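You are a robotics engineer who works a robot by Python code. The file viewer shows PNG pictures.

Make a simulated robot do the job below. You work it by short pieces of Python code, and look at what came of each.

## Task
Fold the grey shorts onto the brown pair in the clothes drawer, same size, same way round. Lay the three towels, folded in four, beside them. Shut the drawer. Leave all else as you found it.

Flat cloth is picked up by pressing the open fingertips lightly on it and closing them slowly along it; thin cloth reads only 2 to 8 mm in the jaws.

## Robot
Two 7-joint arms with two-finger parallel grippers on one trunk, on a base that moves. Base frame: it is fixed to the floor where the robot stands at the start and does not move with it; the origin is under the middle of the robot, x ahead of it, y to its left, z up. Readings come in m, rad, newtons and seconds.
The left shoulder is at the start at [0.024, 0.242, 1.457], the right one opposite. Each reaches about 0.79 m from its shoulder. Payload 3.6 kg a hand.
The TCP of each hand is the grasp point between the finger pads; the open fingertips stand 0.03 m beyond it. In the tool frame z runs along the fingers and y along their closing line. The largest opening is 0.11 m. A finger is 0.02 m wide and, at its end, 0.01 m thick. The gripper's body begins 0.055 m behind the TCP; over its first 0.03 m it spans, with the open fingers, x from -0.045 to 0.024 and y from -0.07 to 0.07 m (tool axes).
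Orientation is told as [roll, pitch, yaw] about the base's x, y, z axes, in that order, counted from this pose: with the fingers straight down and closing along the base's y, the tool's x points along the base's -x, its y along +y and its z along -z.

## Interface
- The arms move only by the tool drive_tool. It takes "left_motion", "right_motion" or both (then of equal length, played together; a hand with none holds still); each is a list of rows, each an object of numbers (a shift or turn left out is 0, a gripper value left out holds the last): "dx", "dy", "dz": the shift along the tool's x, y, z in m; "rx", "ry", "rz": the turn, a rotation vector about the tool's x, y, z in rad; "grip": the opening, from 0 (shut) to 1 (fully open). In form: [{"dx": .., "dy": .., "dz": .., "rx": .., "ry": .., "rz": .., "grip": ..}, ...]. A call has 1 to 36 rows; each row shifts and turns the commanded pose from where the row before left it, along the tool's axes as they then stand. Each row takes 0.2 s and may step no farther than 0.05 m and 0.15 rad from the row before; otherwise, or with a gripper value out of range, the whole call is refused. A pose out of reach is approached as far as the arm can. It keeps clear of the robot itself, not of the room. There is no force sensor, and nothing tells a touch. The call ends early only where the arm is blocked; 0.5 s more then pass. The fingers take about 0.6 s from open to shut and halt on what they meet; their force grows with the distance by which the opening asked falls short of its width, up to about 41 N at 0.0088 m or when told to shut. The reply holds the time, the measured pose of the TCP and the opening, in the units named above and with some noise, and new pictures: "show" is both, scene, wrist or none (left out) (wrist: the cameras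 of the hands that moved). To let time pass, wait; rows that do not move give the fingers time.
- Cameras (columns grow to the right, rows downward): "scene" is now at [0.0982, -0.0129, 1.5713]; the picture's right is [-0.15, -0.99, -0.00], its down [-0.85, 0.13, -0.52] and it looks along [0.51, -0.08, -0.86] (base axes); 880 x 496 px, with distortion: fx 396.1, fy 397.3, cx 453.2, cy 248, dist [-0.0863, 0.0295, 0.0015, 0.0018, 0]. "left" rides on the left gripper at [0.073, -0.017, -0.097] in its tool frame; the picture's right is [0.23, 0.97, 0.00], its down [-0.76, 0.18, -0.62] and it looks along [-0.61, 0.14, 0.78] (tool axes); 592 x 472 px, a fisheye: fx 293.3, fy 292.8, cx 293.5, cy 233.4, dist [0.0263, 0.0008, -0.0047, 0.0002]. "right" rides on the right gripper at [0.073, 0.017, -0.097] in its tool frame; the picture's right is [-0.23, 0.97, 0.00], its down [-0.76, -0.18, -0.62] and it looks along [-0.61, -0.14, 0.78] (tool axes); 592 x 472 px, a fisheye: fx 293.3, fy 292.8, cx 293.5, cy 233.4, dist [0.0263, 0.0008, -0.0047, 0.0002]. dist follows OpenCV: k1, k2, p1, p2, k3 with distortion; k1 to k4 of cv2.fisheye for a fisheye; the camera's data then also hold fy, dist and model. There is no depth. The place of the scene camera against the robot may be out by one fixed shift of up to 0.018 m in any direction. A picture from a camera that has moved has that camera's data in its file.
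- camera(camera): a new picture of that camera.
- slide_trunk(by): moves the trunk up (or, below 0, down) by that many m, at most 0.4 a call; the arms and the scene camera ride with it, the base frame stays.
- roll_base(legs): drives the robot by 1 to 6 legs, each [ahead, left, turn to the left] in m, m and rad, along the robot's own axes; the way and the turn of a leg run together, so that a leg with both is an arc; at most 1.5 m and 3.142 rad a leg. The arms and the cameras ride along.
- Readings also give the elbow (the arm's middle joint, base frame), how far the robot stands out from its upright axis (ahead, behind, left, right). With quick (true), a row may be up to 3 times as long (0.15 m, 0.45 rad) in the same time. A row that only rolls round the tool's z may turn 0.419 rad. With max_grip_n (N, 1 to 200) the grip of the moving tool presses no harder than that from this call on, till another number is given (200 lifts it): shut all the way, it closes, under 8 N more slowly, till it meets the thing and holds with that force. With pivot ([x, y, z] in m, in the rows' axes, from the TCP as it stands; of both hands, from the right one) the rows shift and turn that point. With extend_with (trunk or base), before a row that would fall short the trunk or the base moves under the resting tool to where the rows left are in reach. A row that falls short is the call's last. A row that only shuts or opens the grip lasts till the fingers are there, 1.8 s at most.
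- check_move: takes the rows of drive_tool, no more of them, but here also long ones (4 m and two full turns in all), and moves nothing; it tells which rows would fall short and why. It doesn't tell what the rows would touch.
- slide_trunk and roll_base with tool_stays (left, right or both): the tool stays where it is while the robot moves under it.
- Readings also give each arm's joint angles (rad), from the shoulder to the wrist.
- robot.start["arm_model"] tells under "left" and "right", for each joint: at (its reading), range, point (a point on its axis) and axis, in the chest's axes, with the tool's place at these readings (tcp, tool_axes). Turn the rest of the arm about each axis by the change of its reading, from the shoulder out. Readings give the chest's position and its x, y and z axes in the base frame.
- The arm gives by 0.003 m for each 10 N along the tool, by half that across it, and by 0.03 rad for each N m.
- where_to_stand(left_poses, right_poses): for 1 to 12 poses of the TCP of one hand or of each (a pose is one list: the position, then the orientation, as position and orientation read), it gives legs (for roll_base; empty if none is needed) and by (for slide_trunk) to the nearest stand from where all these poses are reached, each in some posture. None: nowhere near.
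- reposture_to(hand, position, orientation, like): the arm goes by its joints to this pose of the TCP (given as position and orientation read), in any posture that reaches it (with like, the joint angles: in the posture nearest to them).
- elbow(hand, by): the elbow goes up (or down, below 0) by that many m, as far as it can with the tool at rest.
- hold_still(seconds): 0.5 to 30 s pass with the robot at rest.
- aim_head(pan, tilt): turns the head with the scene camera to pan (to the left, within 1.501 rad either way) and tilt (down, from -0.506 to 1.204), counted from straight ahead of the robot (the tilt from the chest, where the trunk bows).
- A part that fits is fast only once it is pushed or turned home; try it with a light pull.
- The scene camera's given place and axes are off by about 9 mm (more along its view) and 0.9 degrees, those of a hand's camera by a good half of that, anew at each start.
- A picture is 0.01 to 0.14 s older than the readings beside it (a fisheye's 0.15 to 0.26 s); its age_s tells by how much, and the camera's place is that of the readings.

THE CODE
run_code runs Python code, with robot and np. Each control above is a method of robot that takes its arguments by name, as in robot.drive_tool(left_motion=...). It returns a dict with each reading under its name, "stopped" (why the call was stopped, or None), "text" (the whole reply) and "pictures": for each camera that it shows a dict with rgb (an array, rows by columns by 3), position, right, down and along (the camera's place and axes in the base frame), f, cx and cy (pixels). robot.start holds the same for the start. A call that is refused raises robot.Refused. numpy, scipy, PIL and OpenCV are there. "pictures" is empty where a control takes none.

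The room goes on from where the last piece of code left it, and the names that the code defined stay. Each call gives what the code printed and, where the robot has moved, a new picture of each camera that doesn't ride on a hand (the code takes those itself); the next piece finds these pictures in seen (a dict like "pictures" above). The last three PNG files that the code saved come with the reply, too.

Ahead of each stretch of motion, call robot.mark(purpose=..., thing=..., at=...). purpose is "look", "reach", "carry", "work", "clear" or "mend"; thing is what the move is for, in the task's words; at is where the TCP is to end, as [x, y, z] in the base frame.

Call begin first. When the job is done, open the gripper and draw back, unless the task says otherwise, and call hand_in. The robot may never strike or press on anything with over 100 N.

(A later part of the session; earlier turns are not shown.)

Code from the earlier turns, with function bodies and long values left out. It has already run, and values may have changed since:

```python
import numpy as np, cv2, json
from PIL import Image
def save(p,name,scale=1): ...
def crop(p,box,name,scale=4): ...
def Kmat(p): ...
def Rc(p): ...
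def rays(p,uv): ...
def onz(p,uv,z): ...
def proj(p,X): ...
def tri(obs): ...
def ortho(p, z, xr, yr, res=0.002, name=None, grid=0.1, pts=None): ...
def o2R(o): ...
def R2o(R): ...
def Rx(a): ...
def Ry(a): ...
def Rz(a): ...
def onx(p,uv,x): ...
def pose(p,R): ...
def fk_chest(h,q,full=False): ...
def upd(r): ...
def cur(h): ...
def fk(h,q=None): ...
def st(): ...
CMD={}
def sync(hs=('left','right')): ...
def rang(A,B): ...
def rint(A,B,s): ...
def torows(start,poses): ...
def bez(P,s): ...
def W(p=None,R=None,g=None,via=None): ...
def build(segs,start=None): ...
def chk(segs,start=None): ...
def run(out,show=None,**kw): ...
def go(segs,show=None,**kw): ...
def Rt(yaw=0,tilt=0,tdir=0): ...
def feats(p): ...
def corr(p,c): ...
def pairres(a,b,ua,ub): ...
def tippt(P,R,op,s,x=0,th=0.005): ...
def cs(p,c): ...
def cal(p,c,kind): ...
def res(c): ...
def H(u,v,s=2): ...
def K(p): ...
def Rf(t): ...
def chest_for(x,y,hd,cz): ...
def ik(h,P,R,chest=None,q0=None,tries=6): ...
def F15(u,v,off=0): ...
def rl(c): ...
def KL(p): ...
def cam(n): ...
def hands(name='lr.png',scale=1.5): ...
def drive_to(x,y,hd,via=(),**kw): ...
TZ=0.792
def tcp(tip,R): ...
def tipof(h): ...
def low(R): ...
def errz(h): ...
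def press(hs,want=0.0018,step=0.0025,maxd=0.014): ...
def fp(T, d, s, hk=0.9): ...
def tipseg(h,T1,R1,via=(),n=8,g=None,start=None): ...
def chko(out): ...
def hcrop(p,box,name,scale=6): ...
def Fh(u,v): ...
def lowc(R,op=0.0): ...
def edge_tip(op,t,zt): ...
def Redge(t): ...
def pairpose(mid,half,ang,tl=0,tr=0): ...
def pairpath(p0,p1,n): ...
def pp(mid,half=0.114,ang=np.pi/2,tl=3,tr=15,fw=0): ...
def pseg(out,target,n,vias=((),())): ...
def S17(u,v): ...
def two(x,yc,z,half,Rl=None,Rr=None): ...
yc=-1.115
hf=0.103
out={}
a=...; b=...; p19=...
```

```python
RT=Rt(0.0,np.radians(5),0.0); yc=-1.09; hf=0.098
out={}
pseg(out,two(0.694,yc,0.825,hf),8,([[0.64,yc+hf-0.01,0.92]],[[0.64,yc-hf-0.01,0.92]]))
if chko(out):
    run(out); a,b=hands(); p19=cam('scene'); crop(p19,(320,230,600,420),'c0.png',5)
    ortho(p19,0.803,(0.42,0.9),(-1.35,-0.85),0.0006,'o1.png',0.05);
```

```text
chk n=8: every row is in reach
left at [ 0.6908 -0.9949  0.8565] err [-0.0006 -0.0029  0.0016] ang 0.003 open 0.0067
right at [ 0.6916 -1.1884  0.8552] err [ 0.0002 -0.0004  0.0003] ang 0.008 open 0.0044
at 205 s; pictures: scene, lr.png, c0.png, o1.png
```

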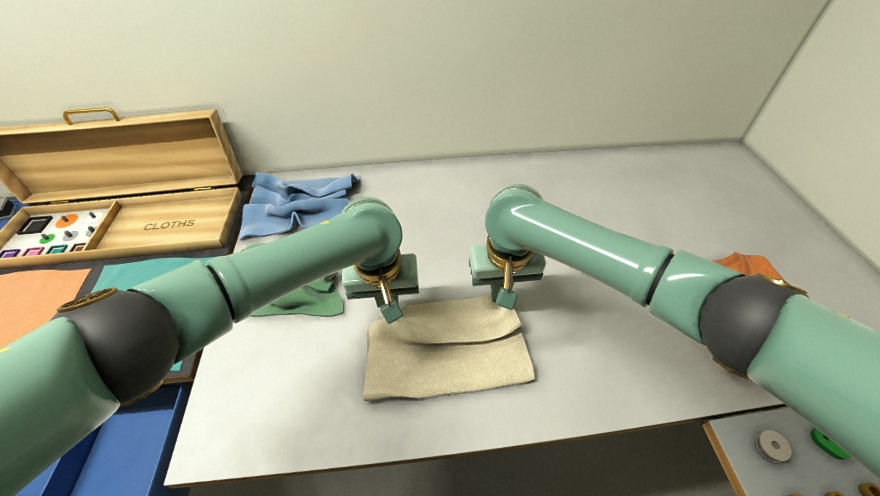

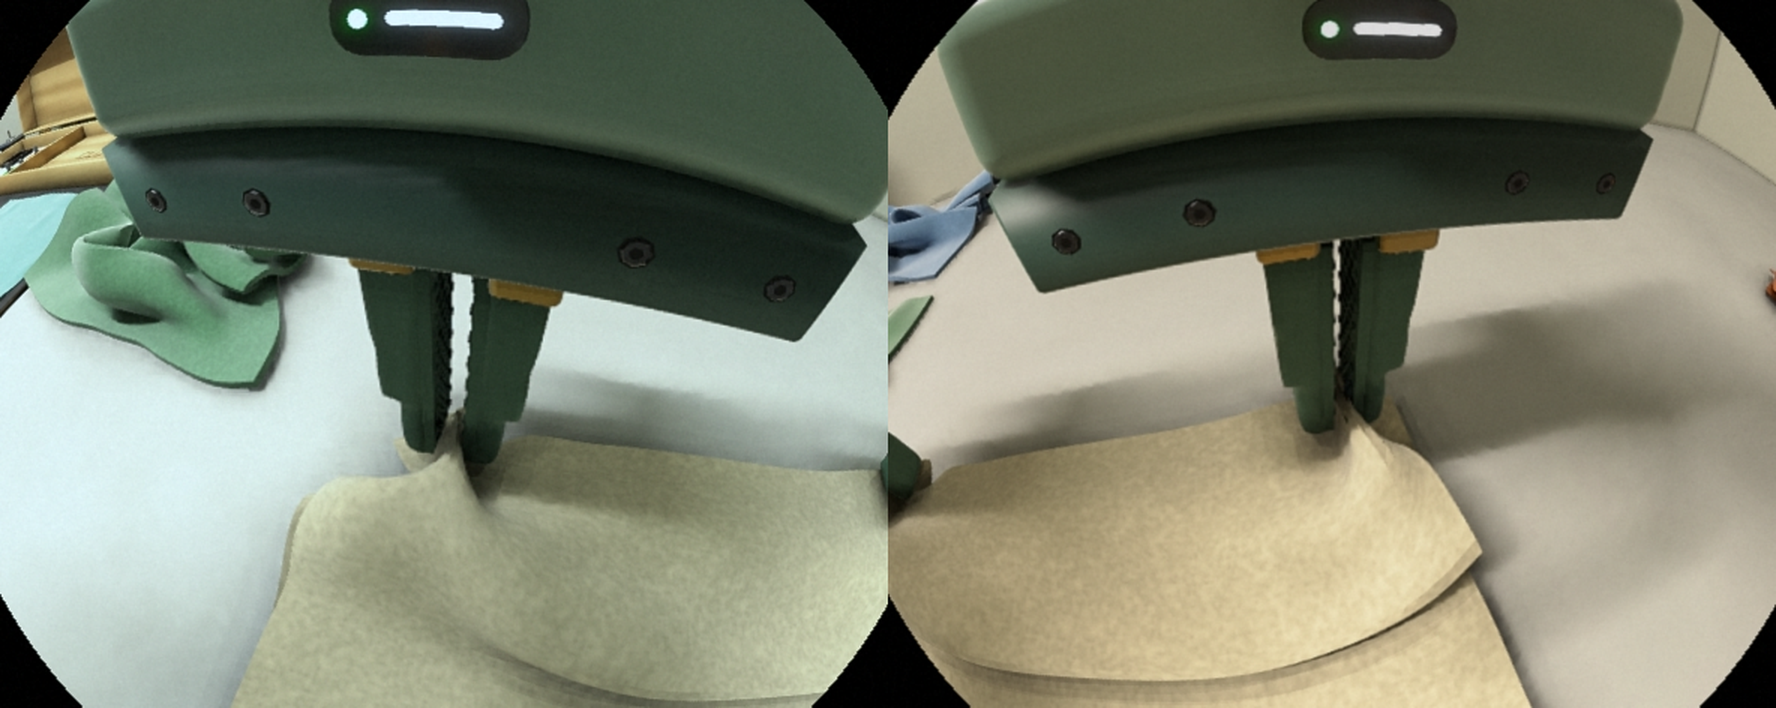

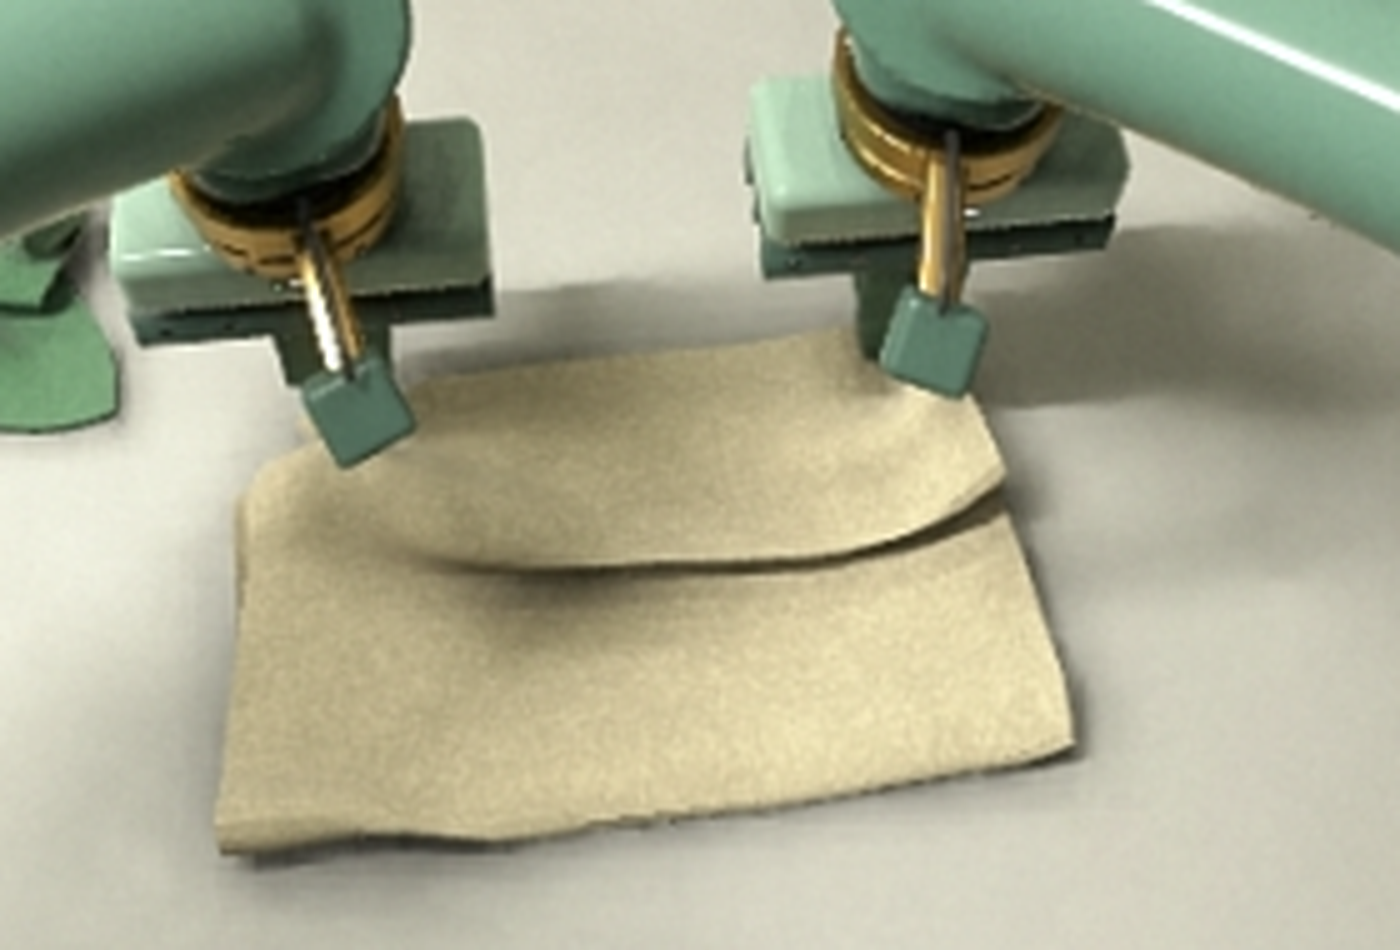

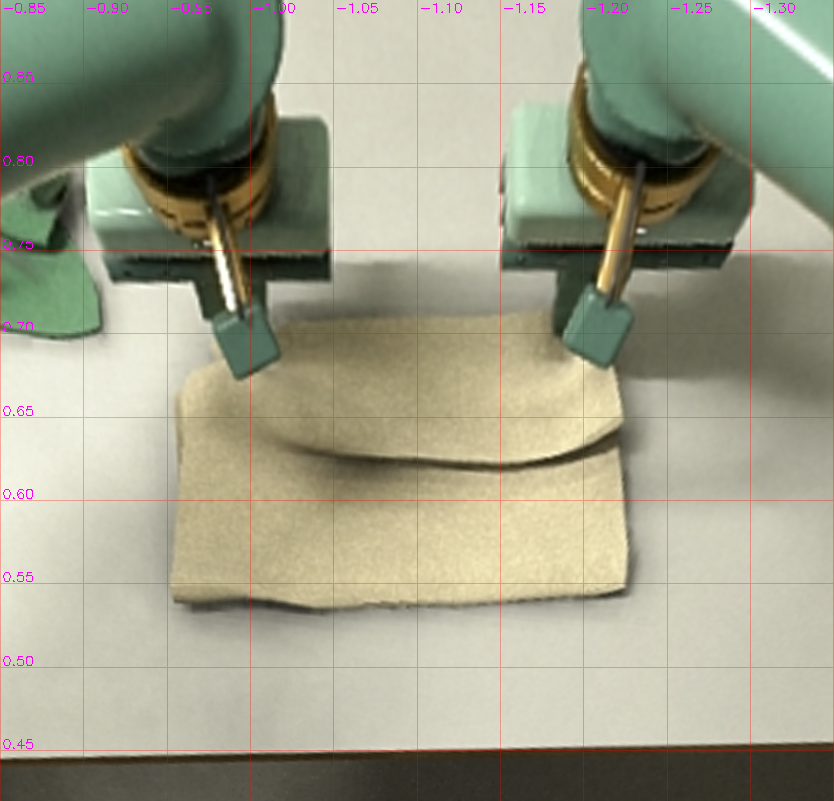

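```python
hcrop(a,(160,260,400,472),'c0.png',5)
print(onz(a,[F15(305,497),F15(280,590),F15(402,440)],0.797))
print(onz(b,[F15(1400,402,888),F15(1412,440,888)],0.797))
```

```text
[[ 0.6669 -0.9493  0.797 ]
 [ 0.6323 -0.9537  0.797 ]
 [ 0.6995 -0.9763  0.797 ]]
[[ 0.7118 -1.2193  0.797 ]
 [ 0.6924 -1.2183  0.797 ]]
at 205 s; pictures: c0.png
```

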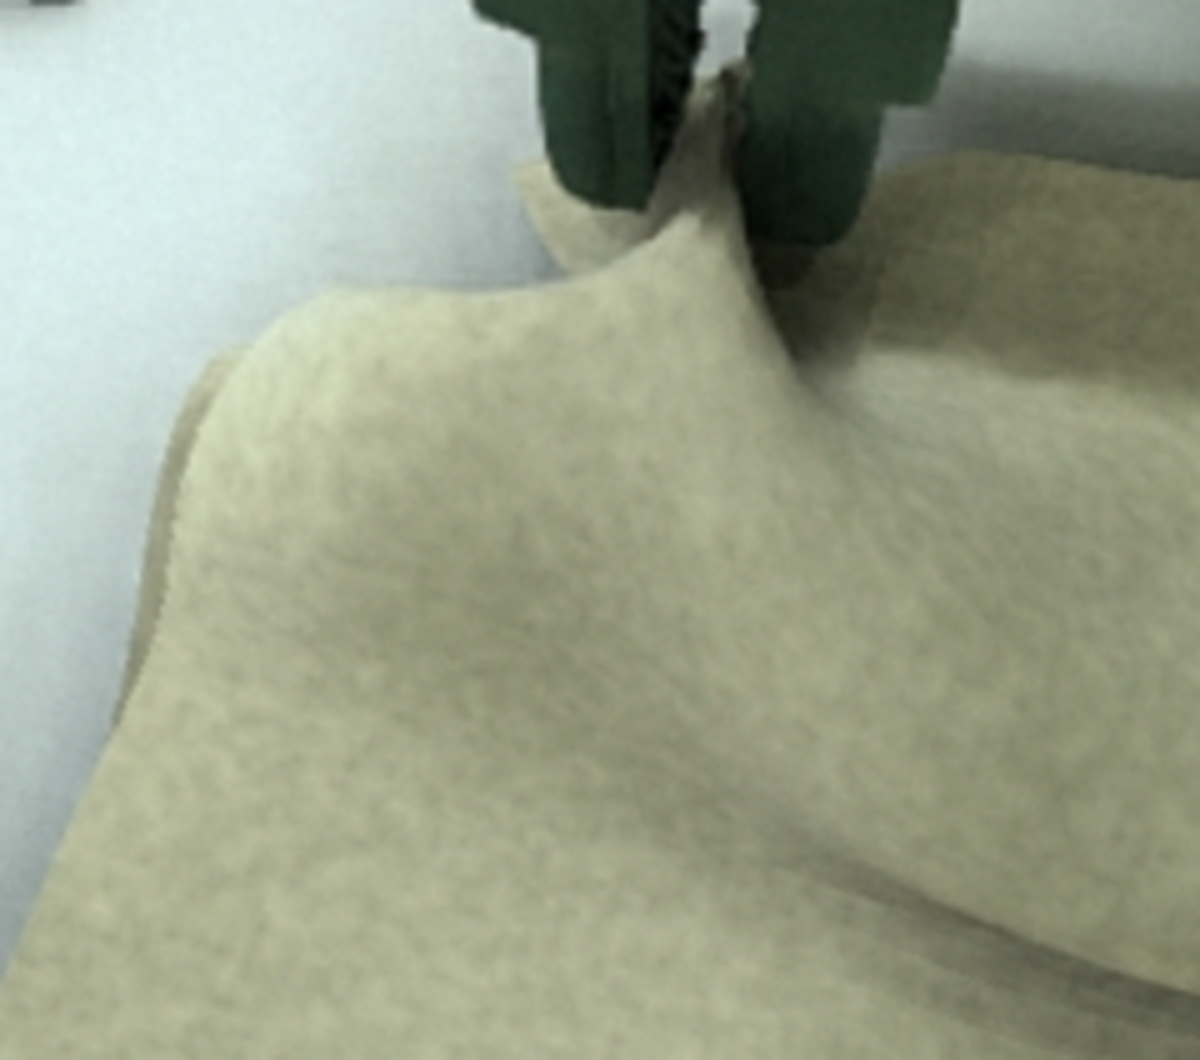

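```python
robot.mark(purpose="mend",thing="cream towel, pleat in the top layer",at=[0.53,-1.0,0.99])
RT=Rt(0.0,np.radians(5),0.0)
out={}
pseg(out,two(0.535,yc-0.005,0.968,hf),8,([[0.66,yc+hf,0.95]],[[0.66,yc-hf,0.95]]))
if chko(out):
    run(out); a,b=hands(); p19=cam('scene'); crop(p19,(320,230,600,420),'c0.png',5)
    ortho(a,0.797,(0.42,0.9),(-1.35,-0.85),0.0006,'o1.png',0.05);
```

```text
chk n=8: every row is in reach
left at [ 0.5321 -0.9991  0.9987] err [-0.0003 -0.0021  0.0008] ang 0.005 open 0.0067
right at [ 0.5326 -1.1935  0.9975] err [ 0.0002 -0.0005 -0.0004] ang 0.009 open 0.0044
at 208 s; pictures: scene, lr.png, c0.png, o1.png
```

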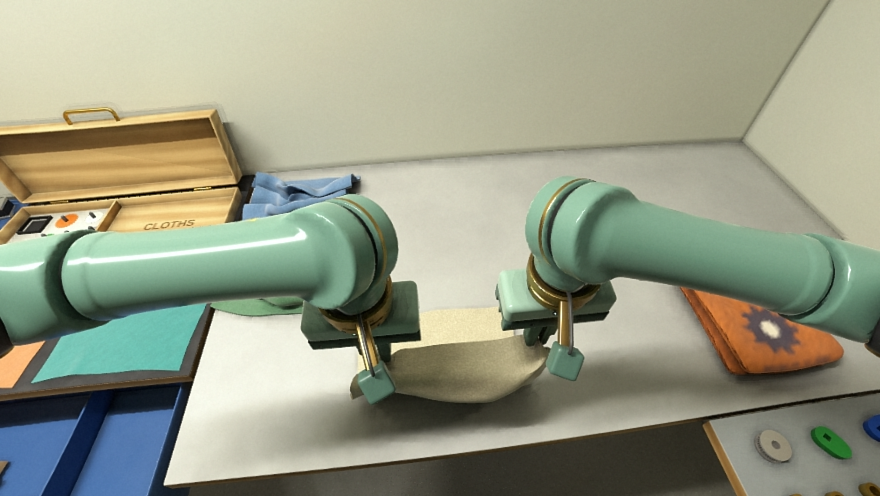

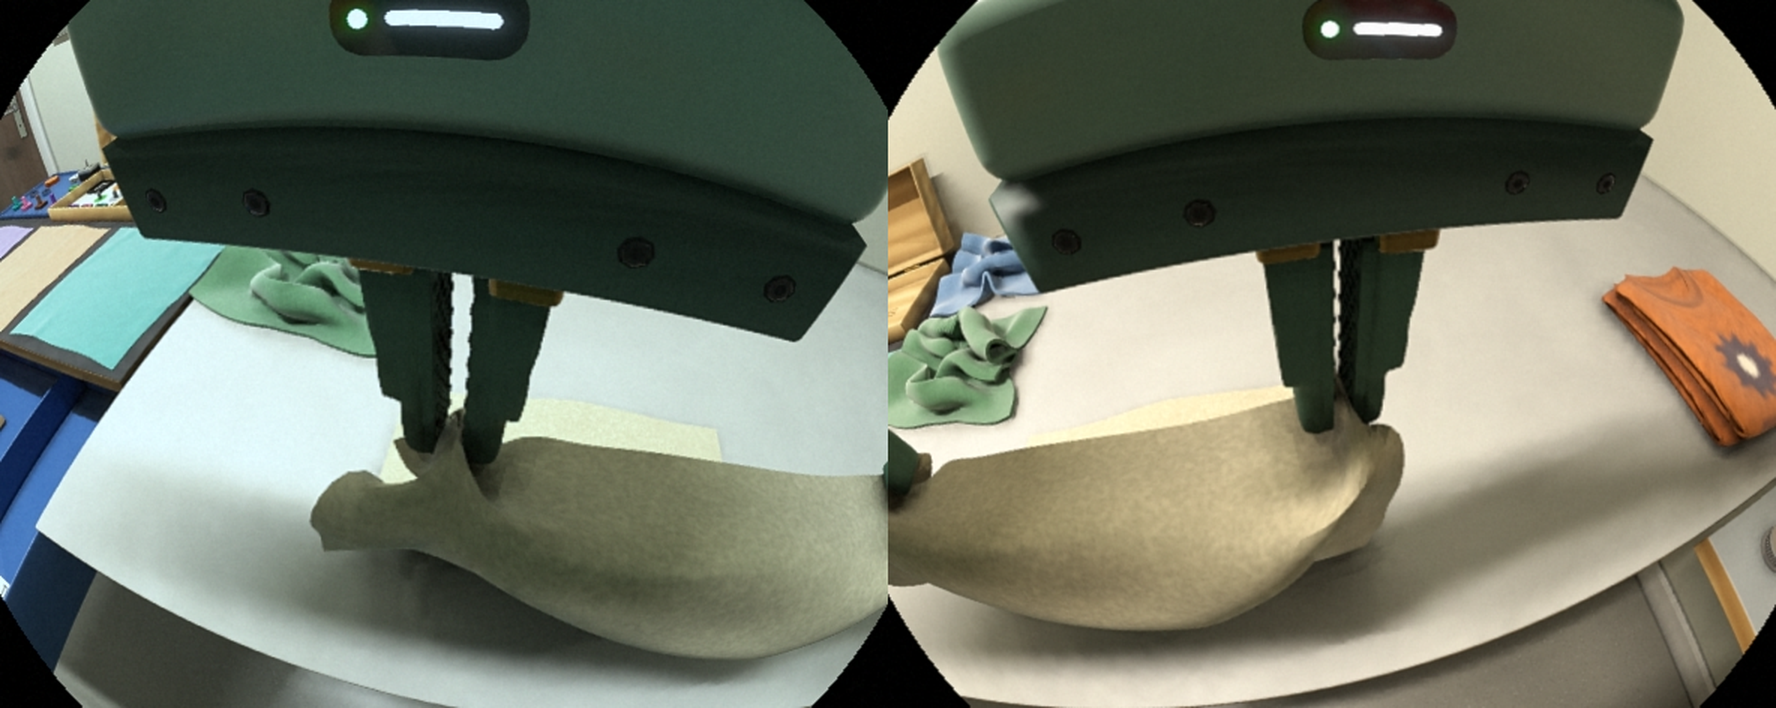

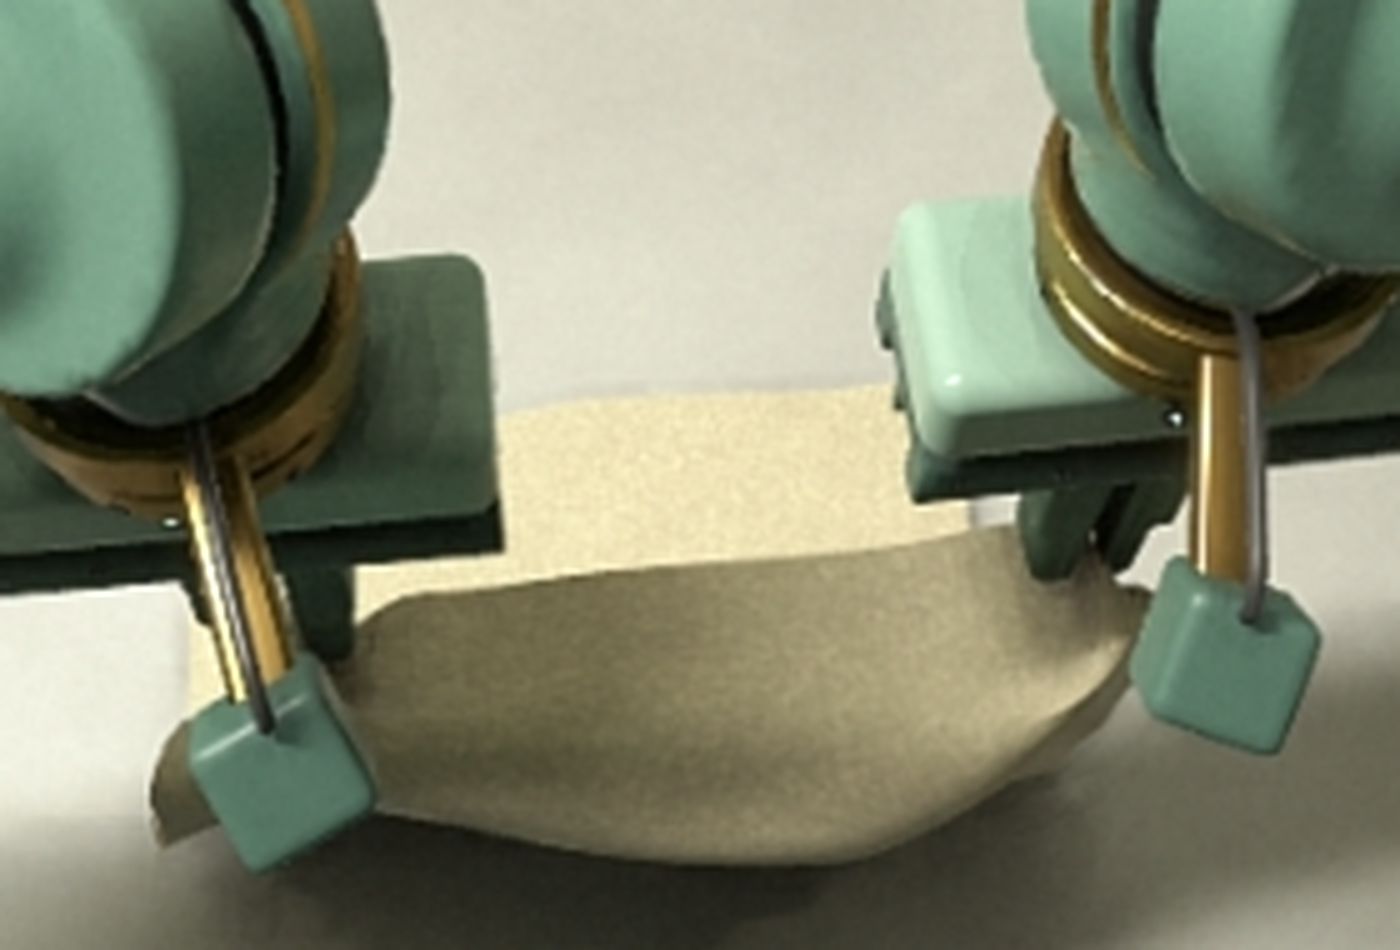

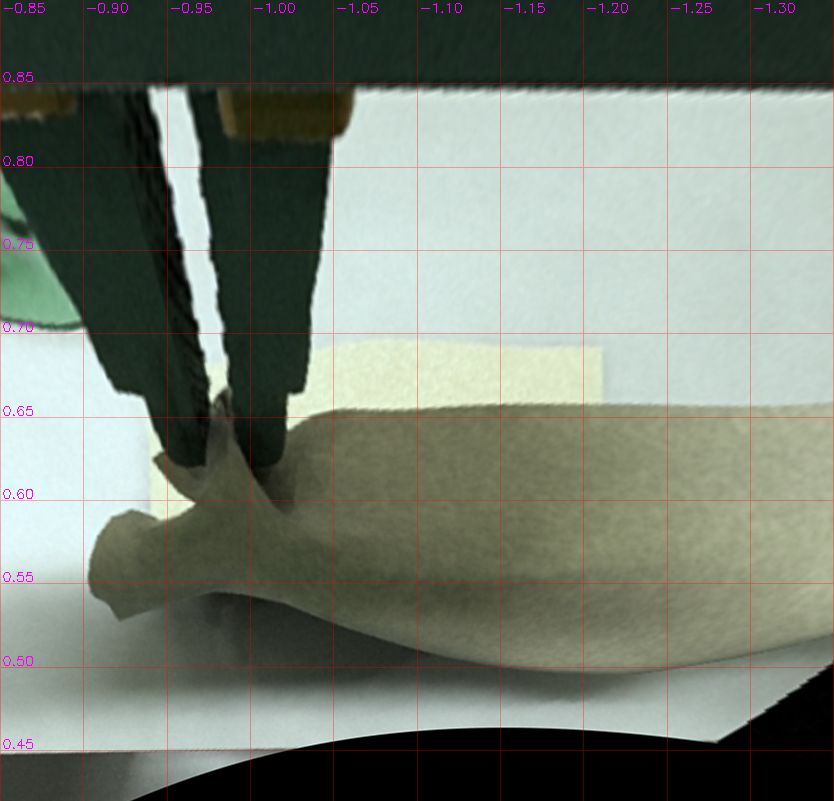

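```python
robot.mark(purpose="work",thing="cream towel, first fold",at=[0.66,-0.98,0.855])
yc=-1.08
out={}
pseg(out,two(0.525,yc-0.01,0.938,hf),2)
l,r_=two(0.672,yc,0.825,hf)
pseg(out,((l[0]+[-0.006,0,0],l[1]),r_),9,([[0.61,yc+hf,0.91]],[[0.61,yc-hf,0.91]]))
if chko(out):
    run(out); a,b=hands(); p19=cam('scene'); crop(p19,(320,250,600,440),'c0.png',5)
    ortho(p19,0.803,(0.42,0.9),(-1.35,-0.85),0.0006,'o1.png',0.05);
```

```text
chk n=11: every row is in reach
left at [ 0.6631 -0.9846  0.8562] err [-0.0003 -0.0026  0.0013] ang 0.003 open 0.0067
right at [ 0.6694 -1.1778  0.855 ] err [0.     0.0002 0.0001] ang 0.008 open 0.0044
at 210 s; pictures: scene, lr.png, c0.png, o1.png
```

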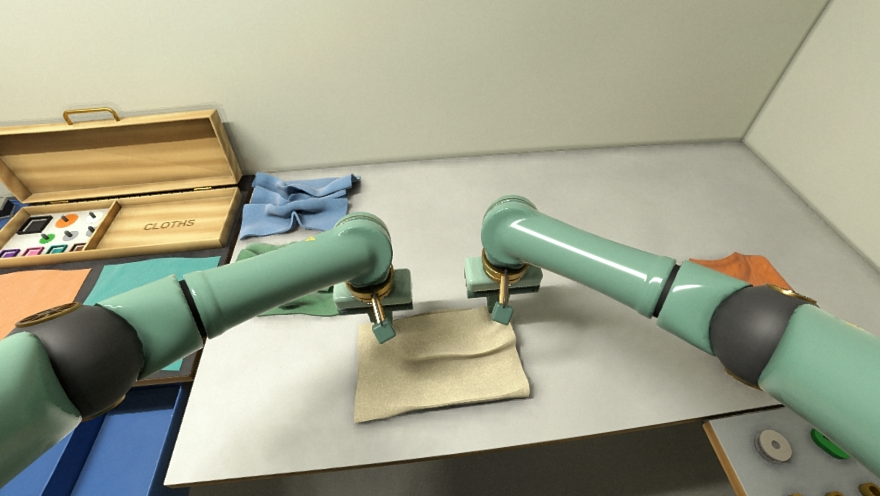

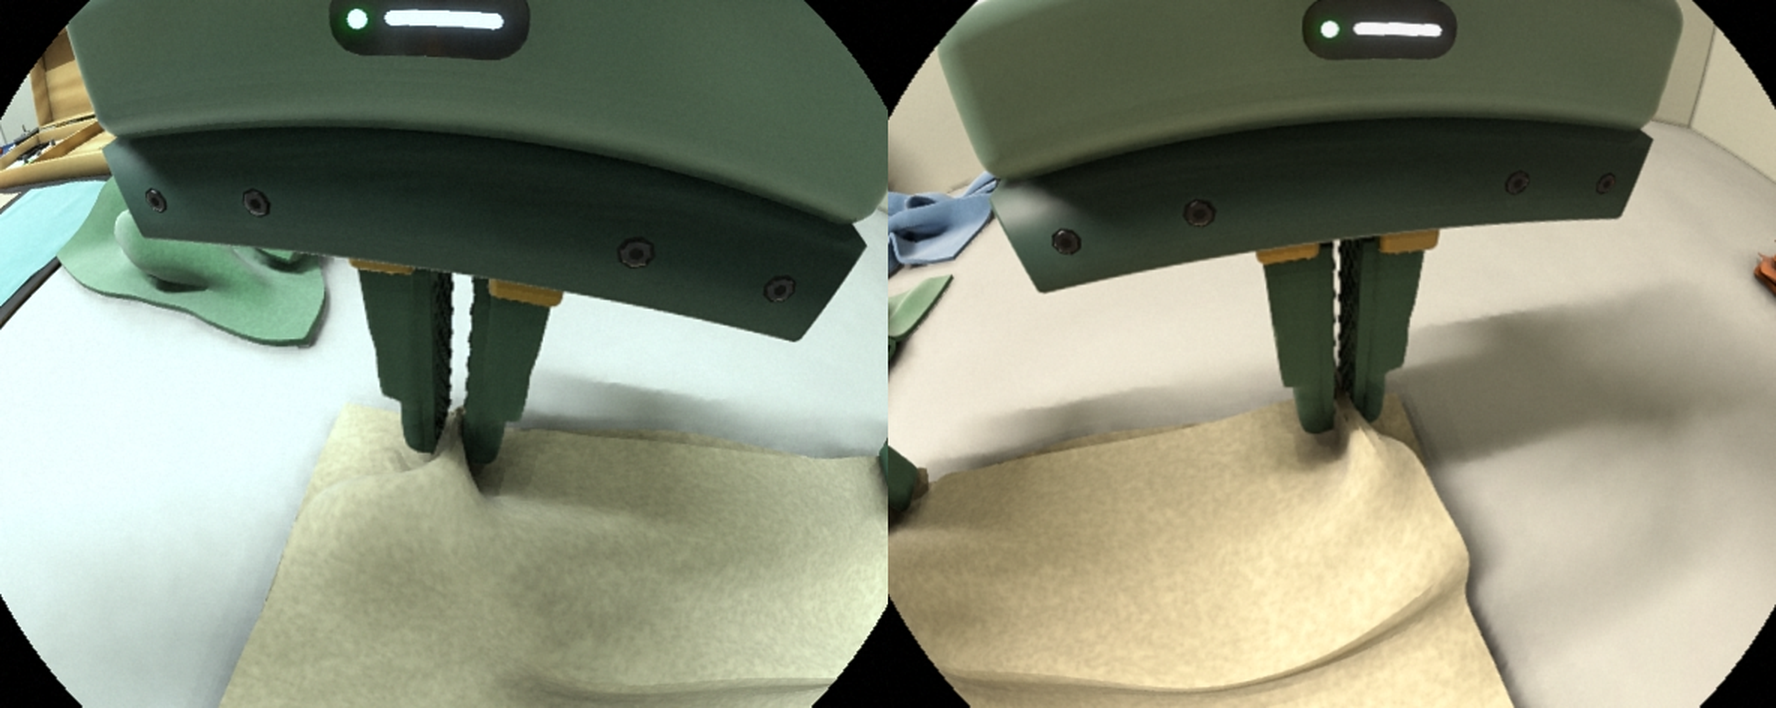

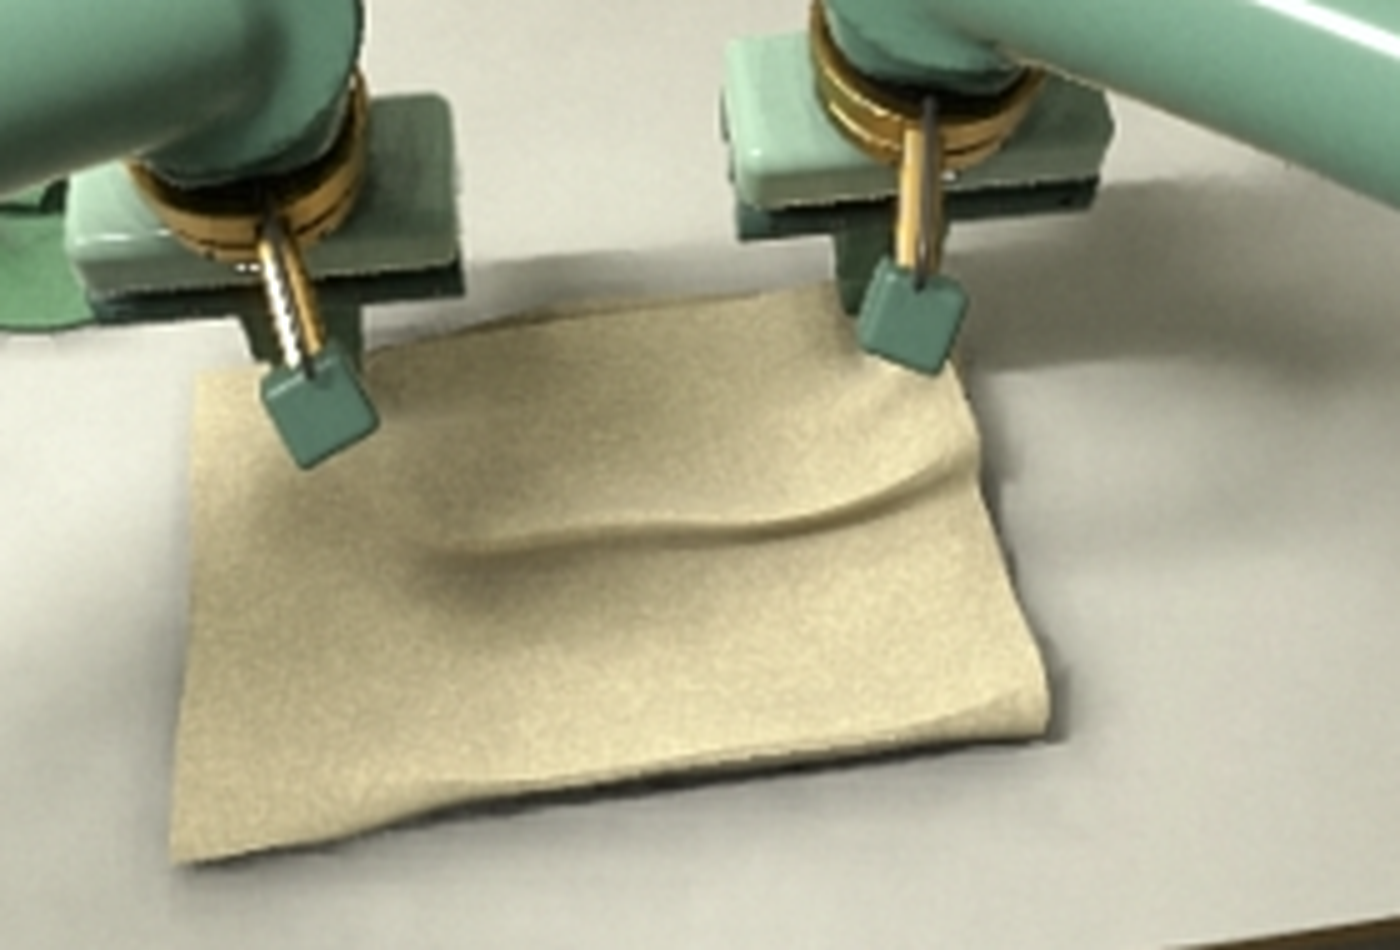

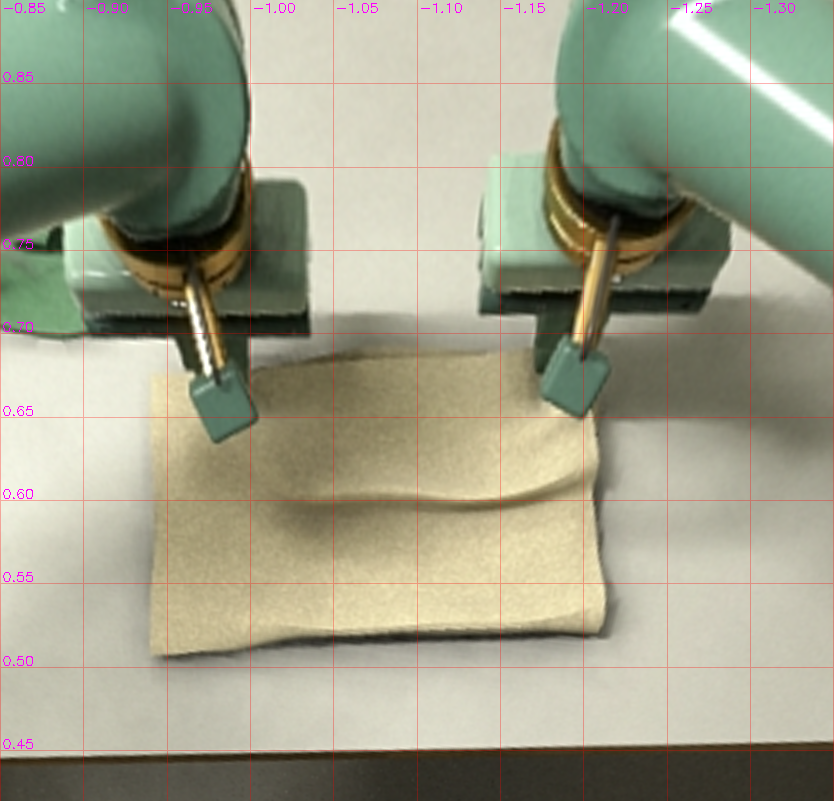

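```python
pL,pR=CMD['left'][0]+[0.007,0.002,-0.008],CMD['right'][0]+[0.011,0.002,-0.008]
go([dict(left=W(pL),right=W(pR),n=2),dict(left=W(g=0.3),right=W(g=0.3),n=2),dict(left=W(),right=W())])
robot.mark(purpose="reach",thing="cream towel, ends of the second fold",at=[0.68,-1.075,0.835])
go([dict(left=W(pL+[0.01,0,0.065]),right=W(pR+[0.01,0,0.065]),v=0.03)])
p19=cam('scene'); ortho(p19,0.803,(0.42,0.9),(-1.35,-0.85),0.0006,'o1.png',0.05); a,b=hands()
```

```text
left at [ 0.6706 -0.9813  0.8468] err [ 0.0002 -0.0013 -0.0001] ang 0.003 open 0.0326
right at [ 0.6804 -1.1766  0.8469] err [ 0.     -0.0006  0.    ] ang 0.006 open 0.0333
left at [ 0.68   -0.981   0.9121] err [-0.0004 -0.001   0.0002] ang 0.002 open 0.0326
right at [ 0.6898 -1.1768  0.9114] err [-0.0006 -0.0008 -0.0005] ang 0.007 open 0.0333
at 213 s; pictures: scene, o1.png, lr.png
```

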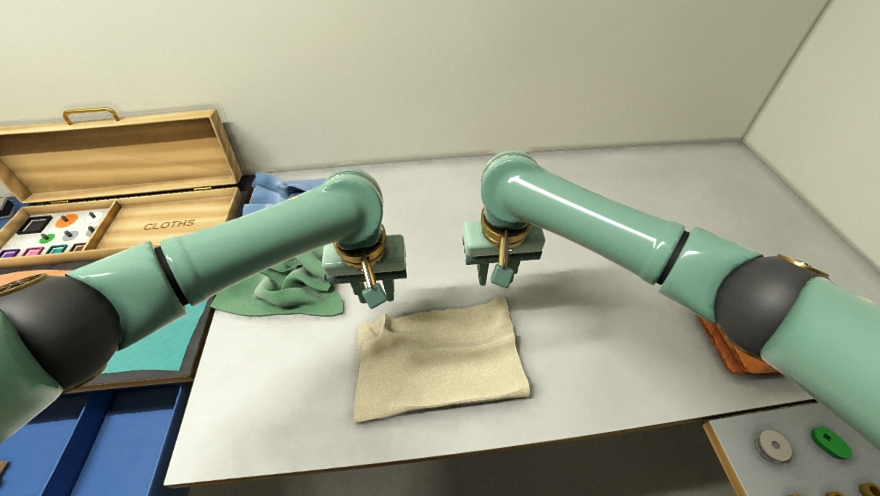

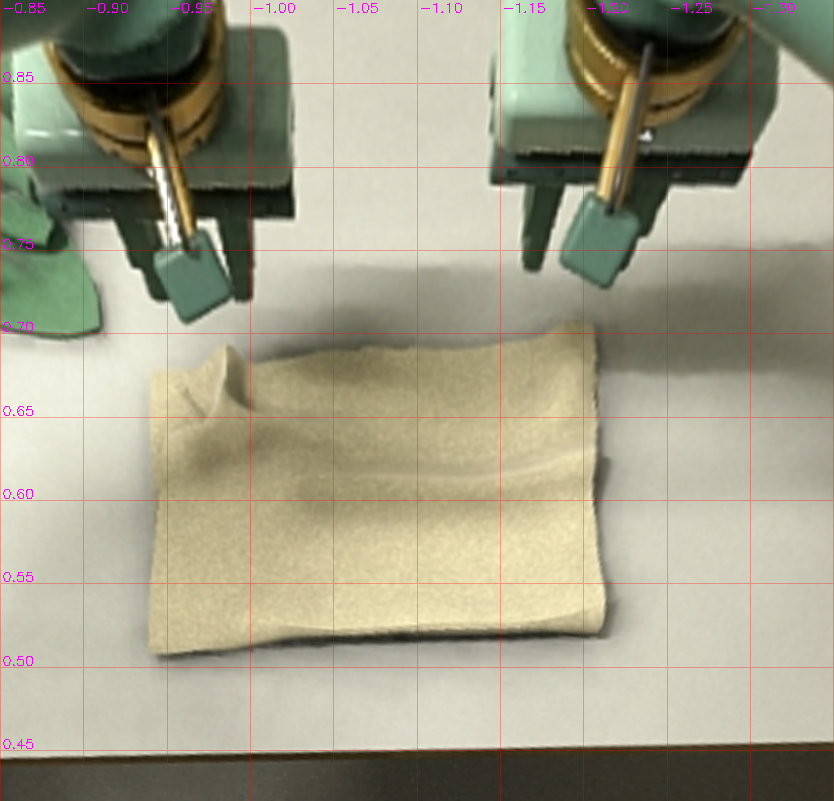

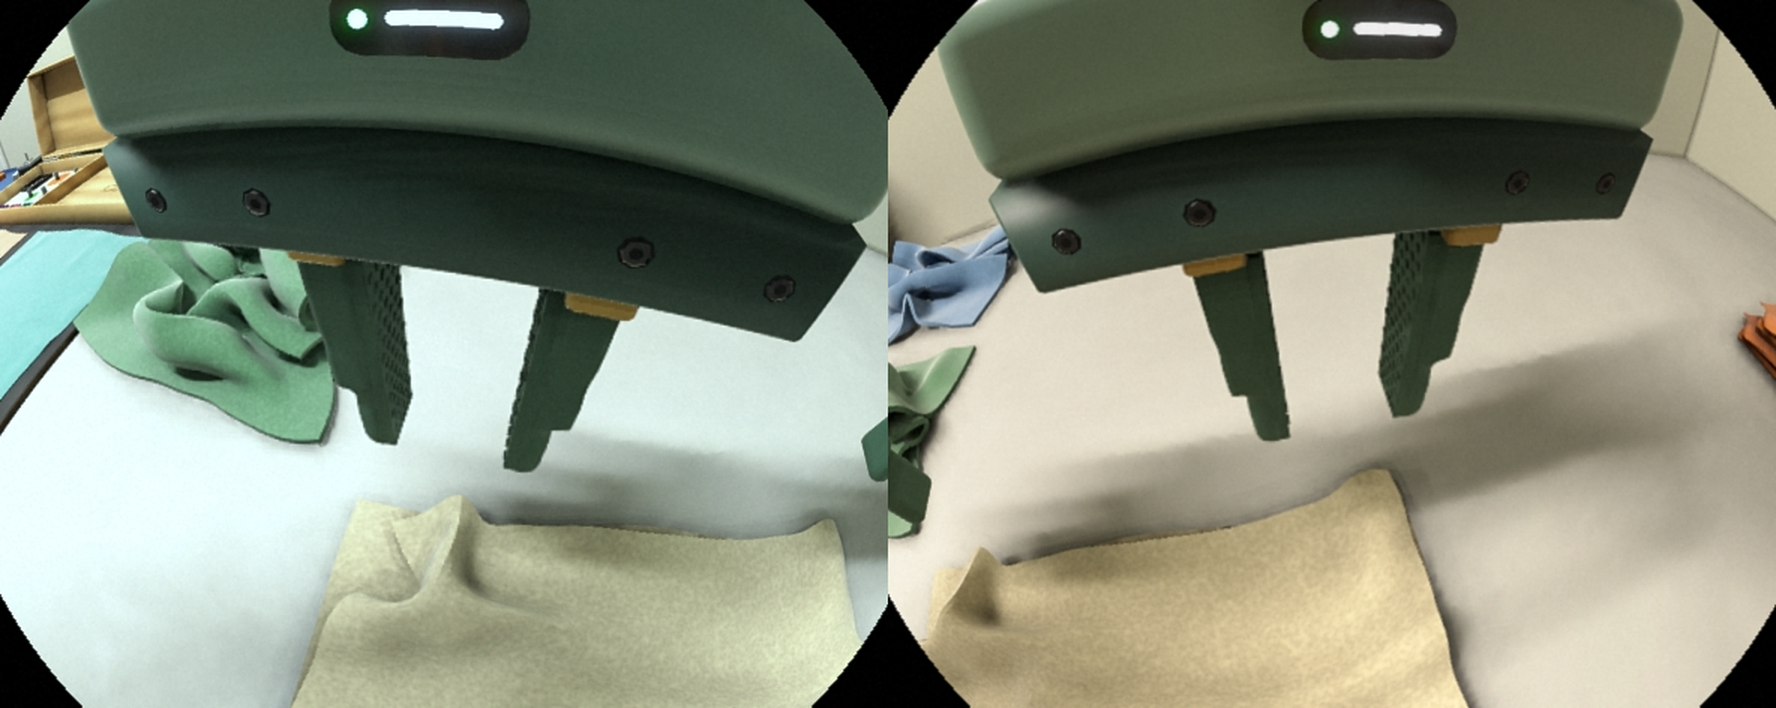

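```python
p=cam('scene'); save(p,'s.png',1.5)
st()
```

```text
left [ 0.68   -0.981   0.9121] [-0.002 -0.087  0.   ] open 0.0326 q [ 1.1   0.25 -1.39  1.24  1.5  -1.67  1.49] elb [ 0.48 -0.76  1.15]
right [ 0.6898 -1.1768  0.9114] [ 0.005 -0.091 -0.003] open 0.0333 q [ 0.97  0.33 -1.14  1.28  1.42 -1.78  1.38] elb [ 0.46 -1.37  1.13]
t 213.0 base [0.1708, -1.0551, -0.002] chest [0.1928, -1.0521, 1.3055] [0.998, -0.0009, -0.0626] out [0.56, 0.32, 0.36, 0.4] trunk [-0.419, 0.344]
at 213 s; pictures: s.png
```

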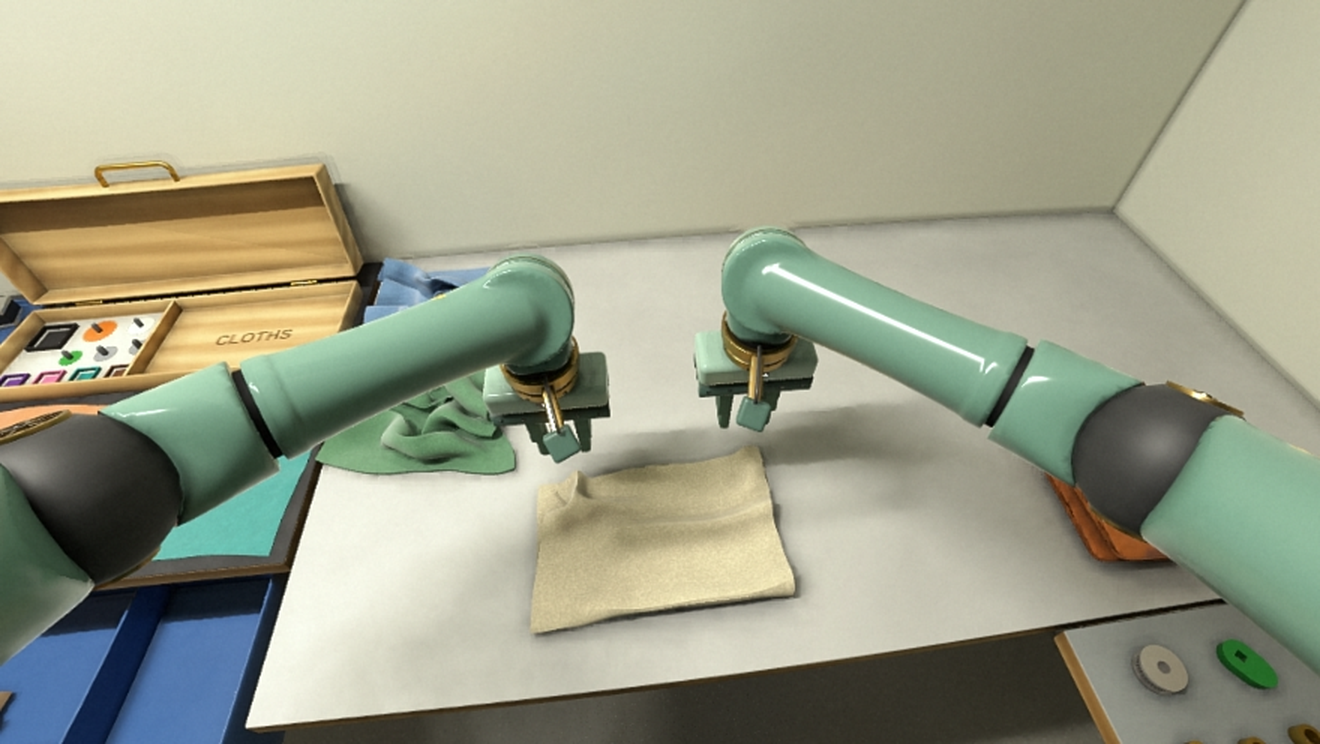

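```python
p=cam('scene')
ortho(p,TZ+0.004,(0.44,0.80),(-1.30,-0.85),0.0006,'o.png',0.05)
a,b=hands()
```

```text
at 213 s; pictures: o.png, lr.png
```

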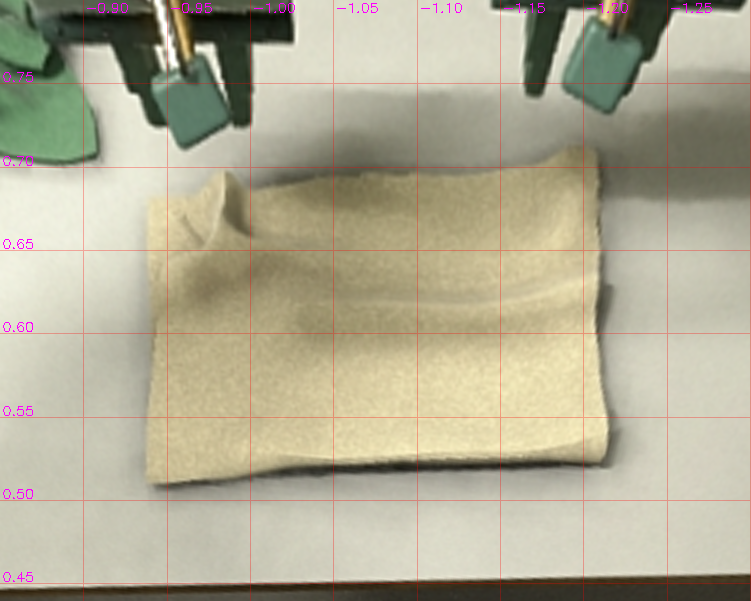

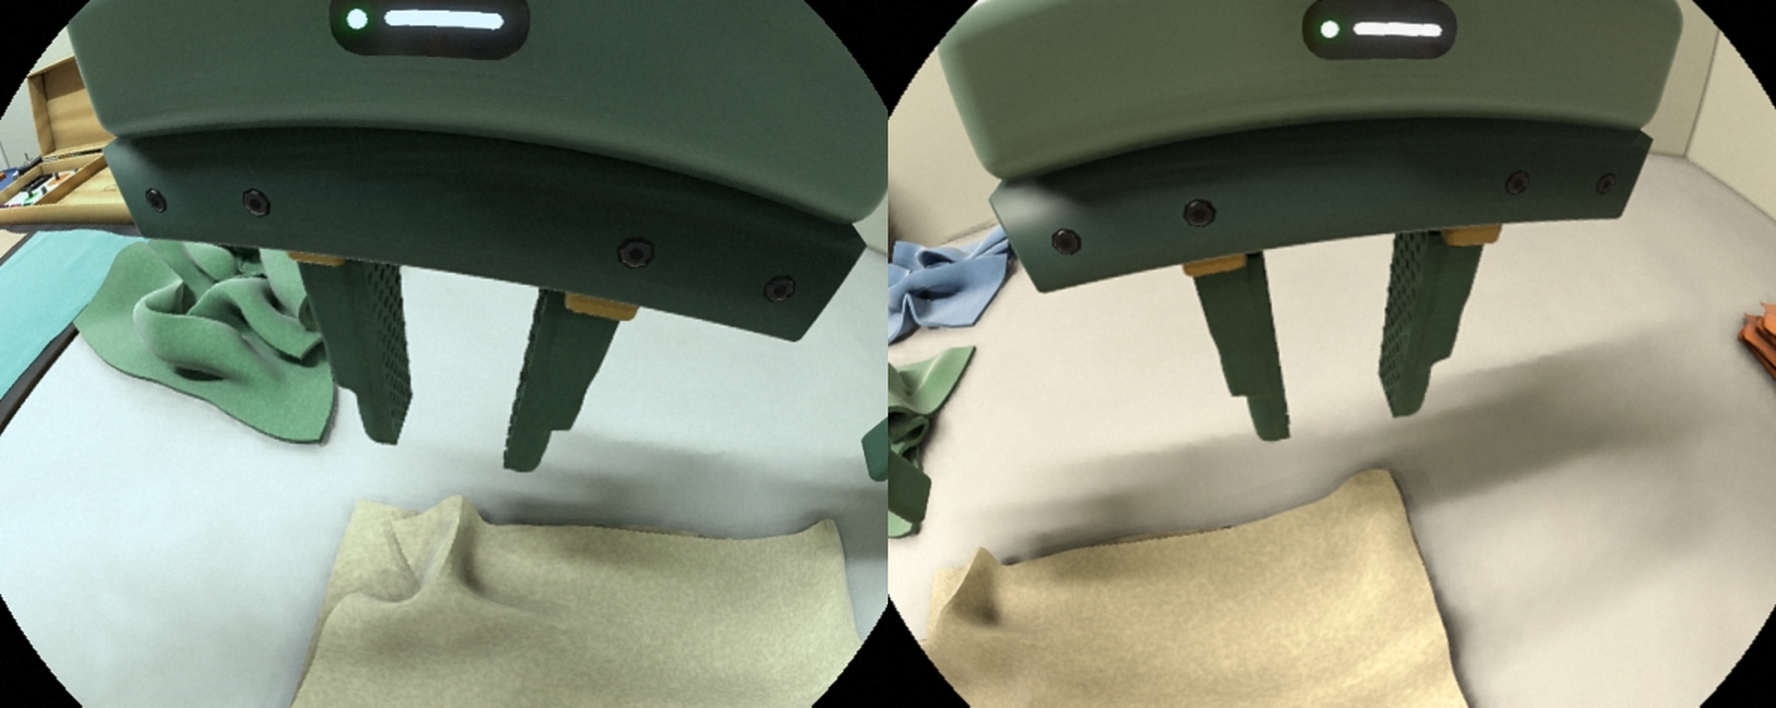

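```python
p=cam('scene'); a,b=cam('left'),cam('right')
oa=ortho(a,TZ+0.005,(0.56,0.76),(-1.26,-0.90),0.0005,'oa.png',0.05)
ob=ortho(b,TZ+0.005,(0.56,0.76),(-1.26,-0.90),0.0005,'ob.png',0.05)
Image.fromarray(np.vstack([np.array(Image.open('oa.png')),np.array(Image.open('ob.png'))])).save('oab.png')
hd=np.pi; dirn=np.array([-1.,0,0]); Fpad=np.array([0.673,-1.075,0])
for B in [(0.21,-1.02,-0.35),(0.18,-1.05,-0.45),(0.28,-1.055,0),(0.22,-1.0,-0.45),(0.24,-1.04,-0.25)]:
    ch=chest_for(*B,1.305); res=[]
    for op,t,z in((0.045,6,0.80),(0.01,15,0.80),(0.01,15,0.98)):
        R=Redge(t); e,q=ik('left',tcp(edge_tip(op,t,z),R),R,ch); res.append((round(e,4),q.round(2)[3]))
    for z in(0.806,0.98):
        R=Rt(0,np.radians(3),0); e,q=ik('right',tcp([0.54,-1.075,z],R),R,ch); res.append((round(e,4),q.round(2)[3]))
    print(B,res)
```

```text
(0.21, -1.02, -0.35) [(np.float64(0.0), np.float64(1.08)), (np.float64(0.0), np.float64(0.95)), (np.float64(0.0), np.float64(1.42)), (np.float64(0.0), np.float64(1.43)), (np.float64(0.0), np.float64(1.8))]
(0.18, -1.05, -0.45) [(np.float64(0.0), np.float64(1.17)), (np.float64(0.0), np.float64(1.06)), (np.float64(0.0), np.float64(1.5)), (np.float64(0.0), np.float64(1.11)), (np.float64(0.0), np.float64(1.52))]
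(0.28, -1.055, 0) [(np.float64(0.0), np.float64(1.04)), (np.float64(0.0), np.float64(0.91)), (np.float64(0.0), np.float64(1.39)), (np.float64(0.0), np.float64(1.84)), (np.float64(0.0), np.float64(2.23))]
(0.22, -1.0, -0.45) [(np.float64(0.0), np.float64(1.2)), (np.float64(0.0), np.float64(1.1)), (np.float64(0.0), np.float64(1.54)), (np.float64(0.0), np.float64(1.42)), (np.float64(0.0), np.float64(1.8))]
(0.24, -1.04, -0.25) [(np.float64(0.0), np.float64(1.15)), (np.float64(0.0), np.float64(1.04)), (np.float64(0.0), np.float64(1.49)), (np.float64(0.0), np.float64(1.59)), (np.float64(0.0), np.float64(1.95))]
at 213 s; pictures: oa.png, ob.png, oab.png
```

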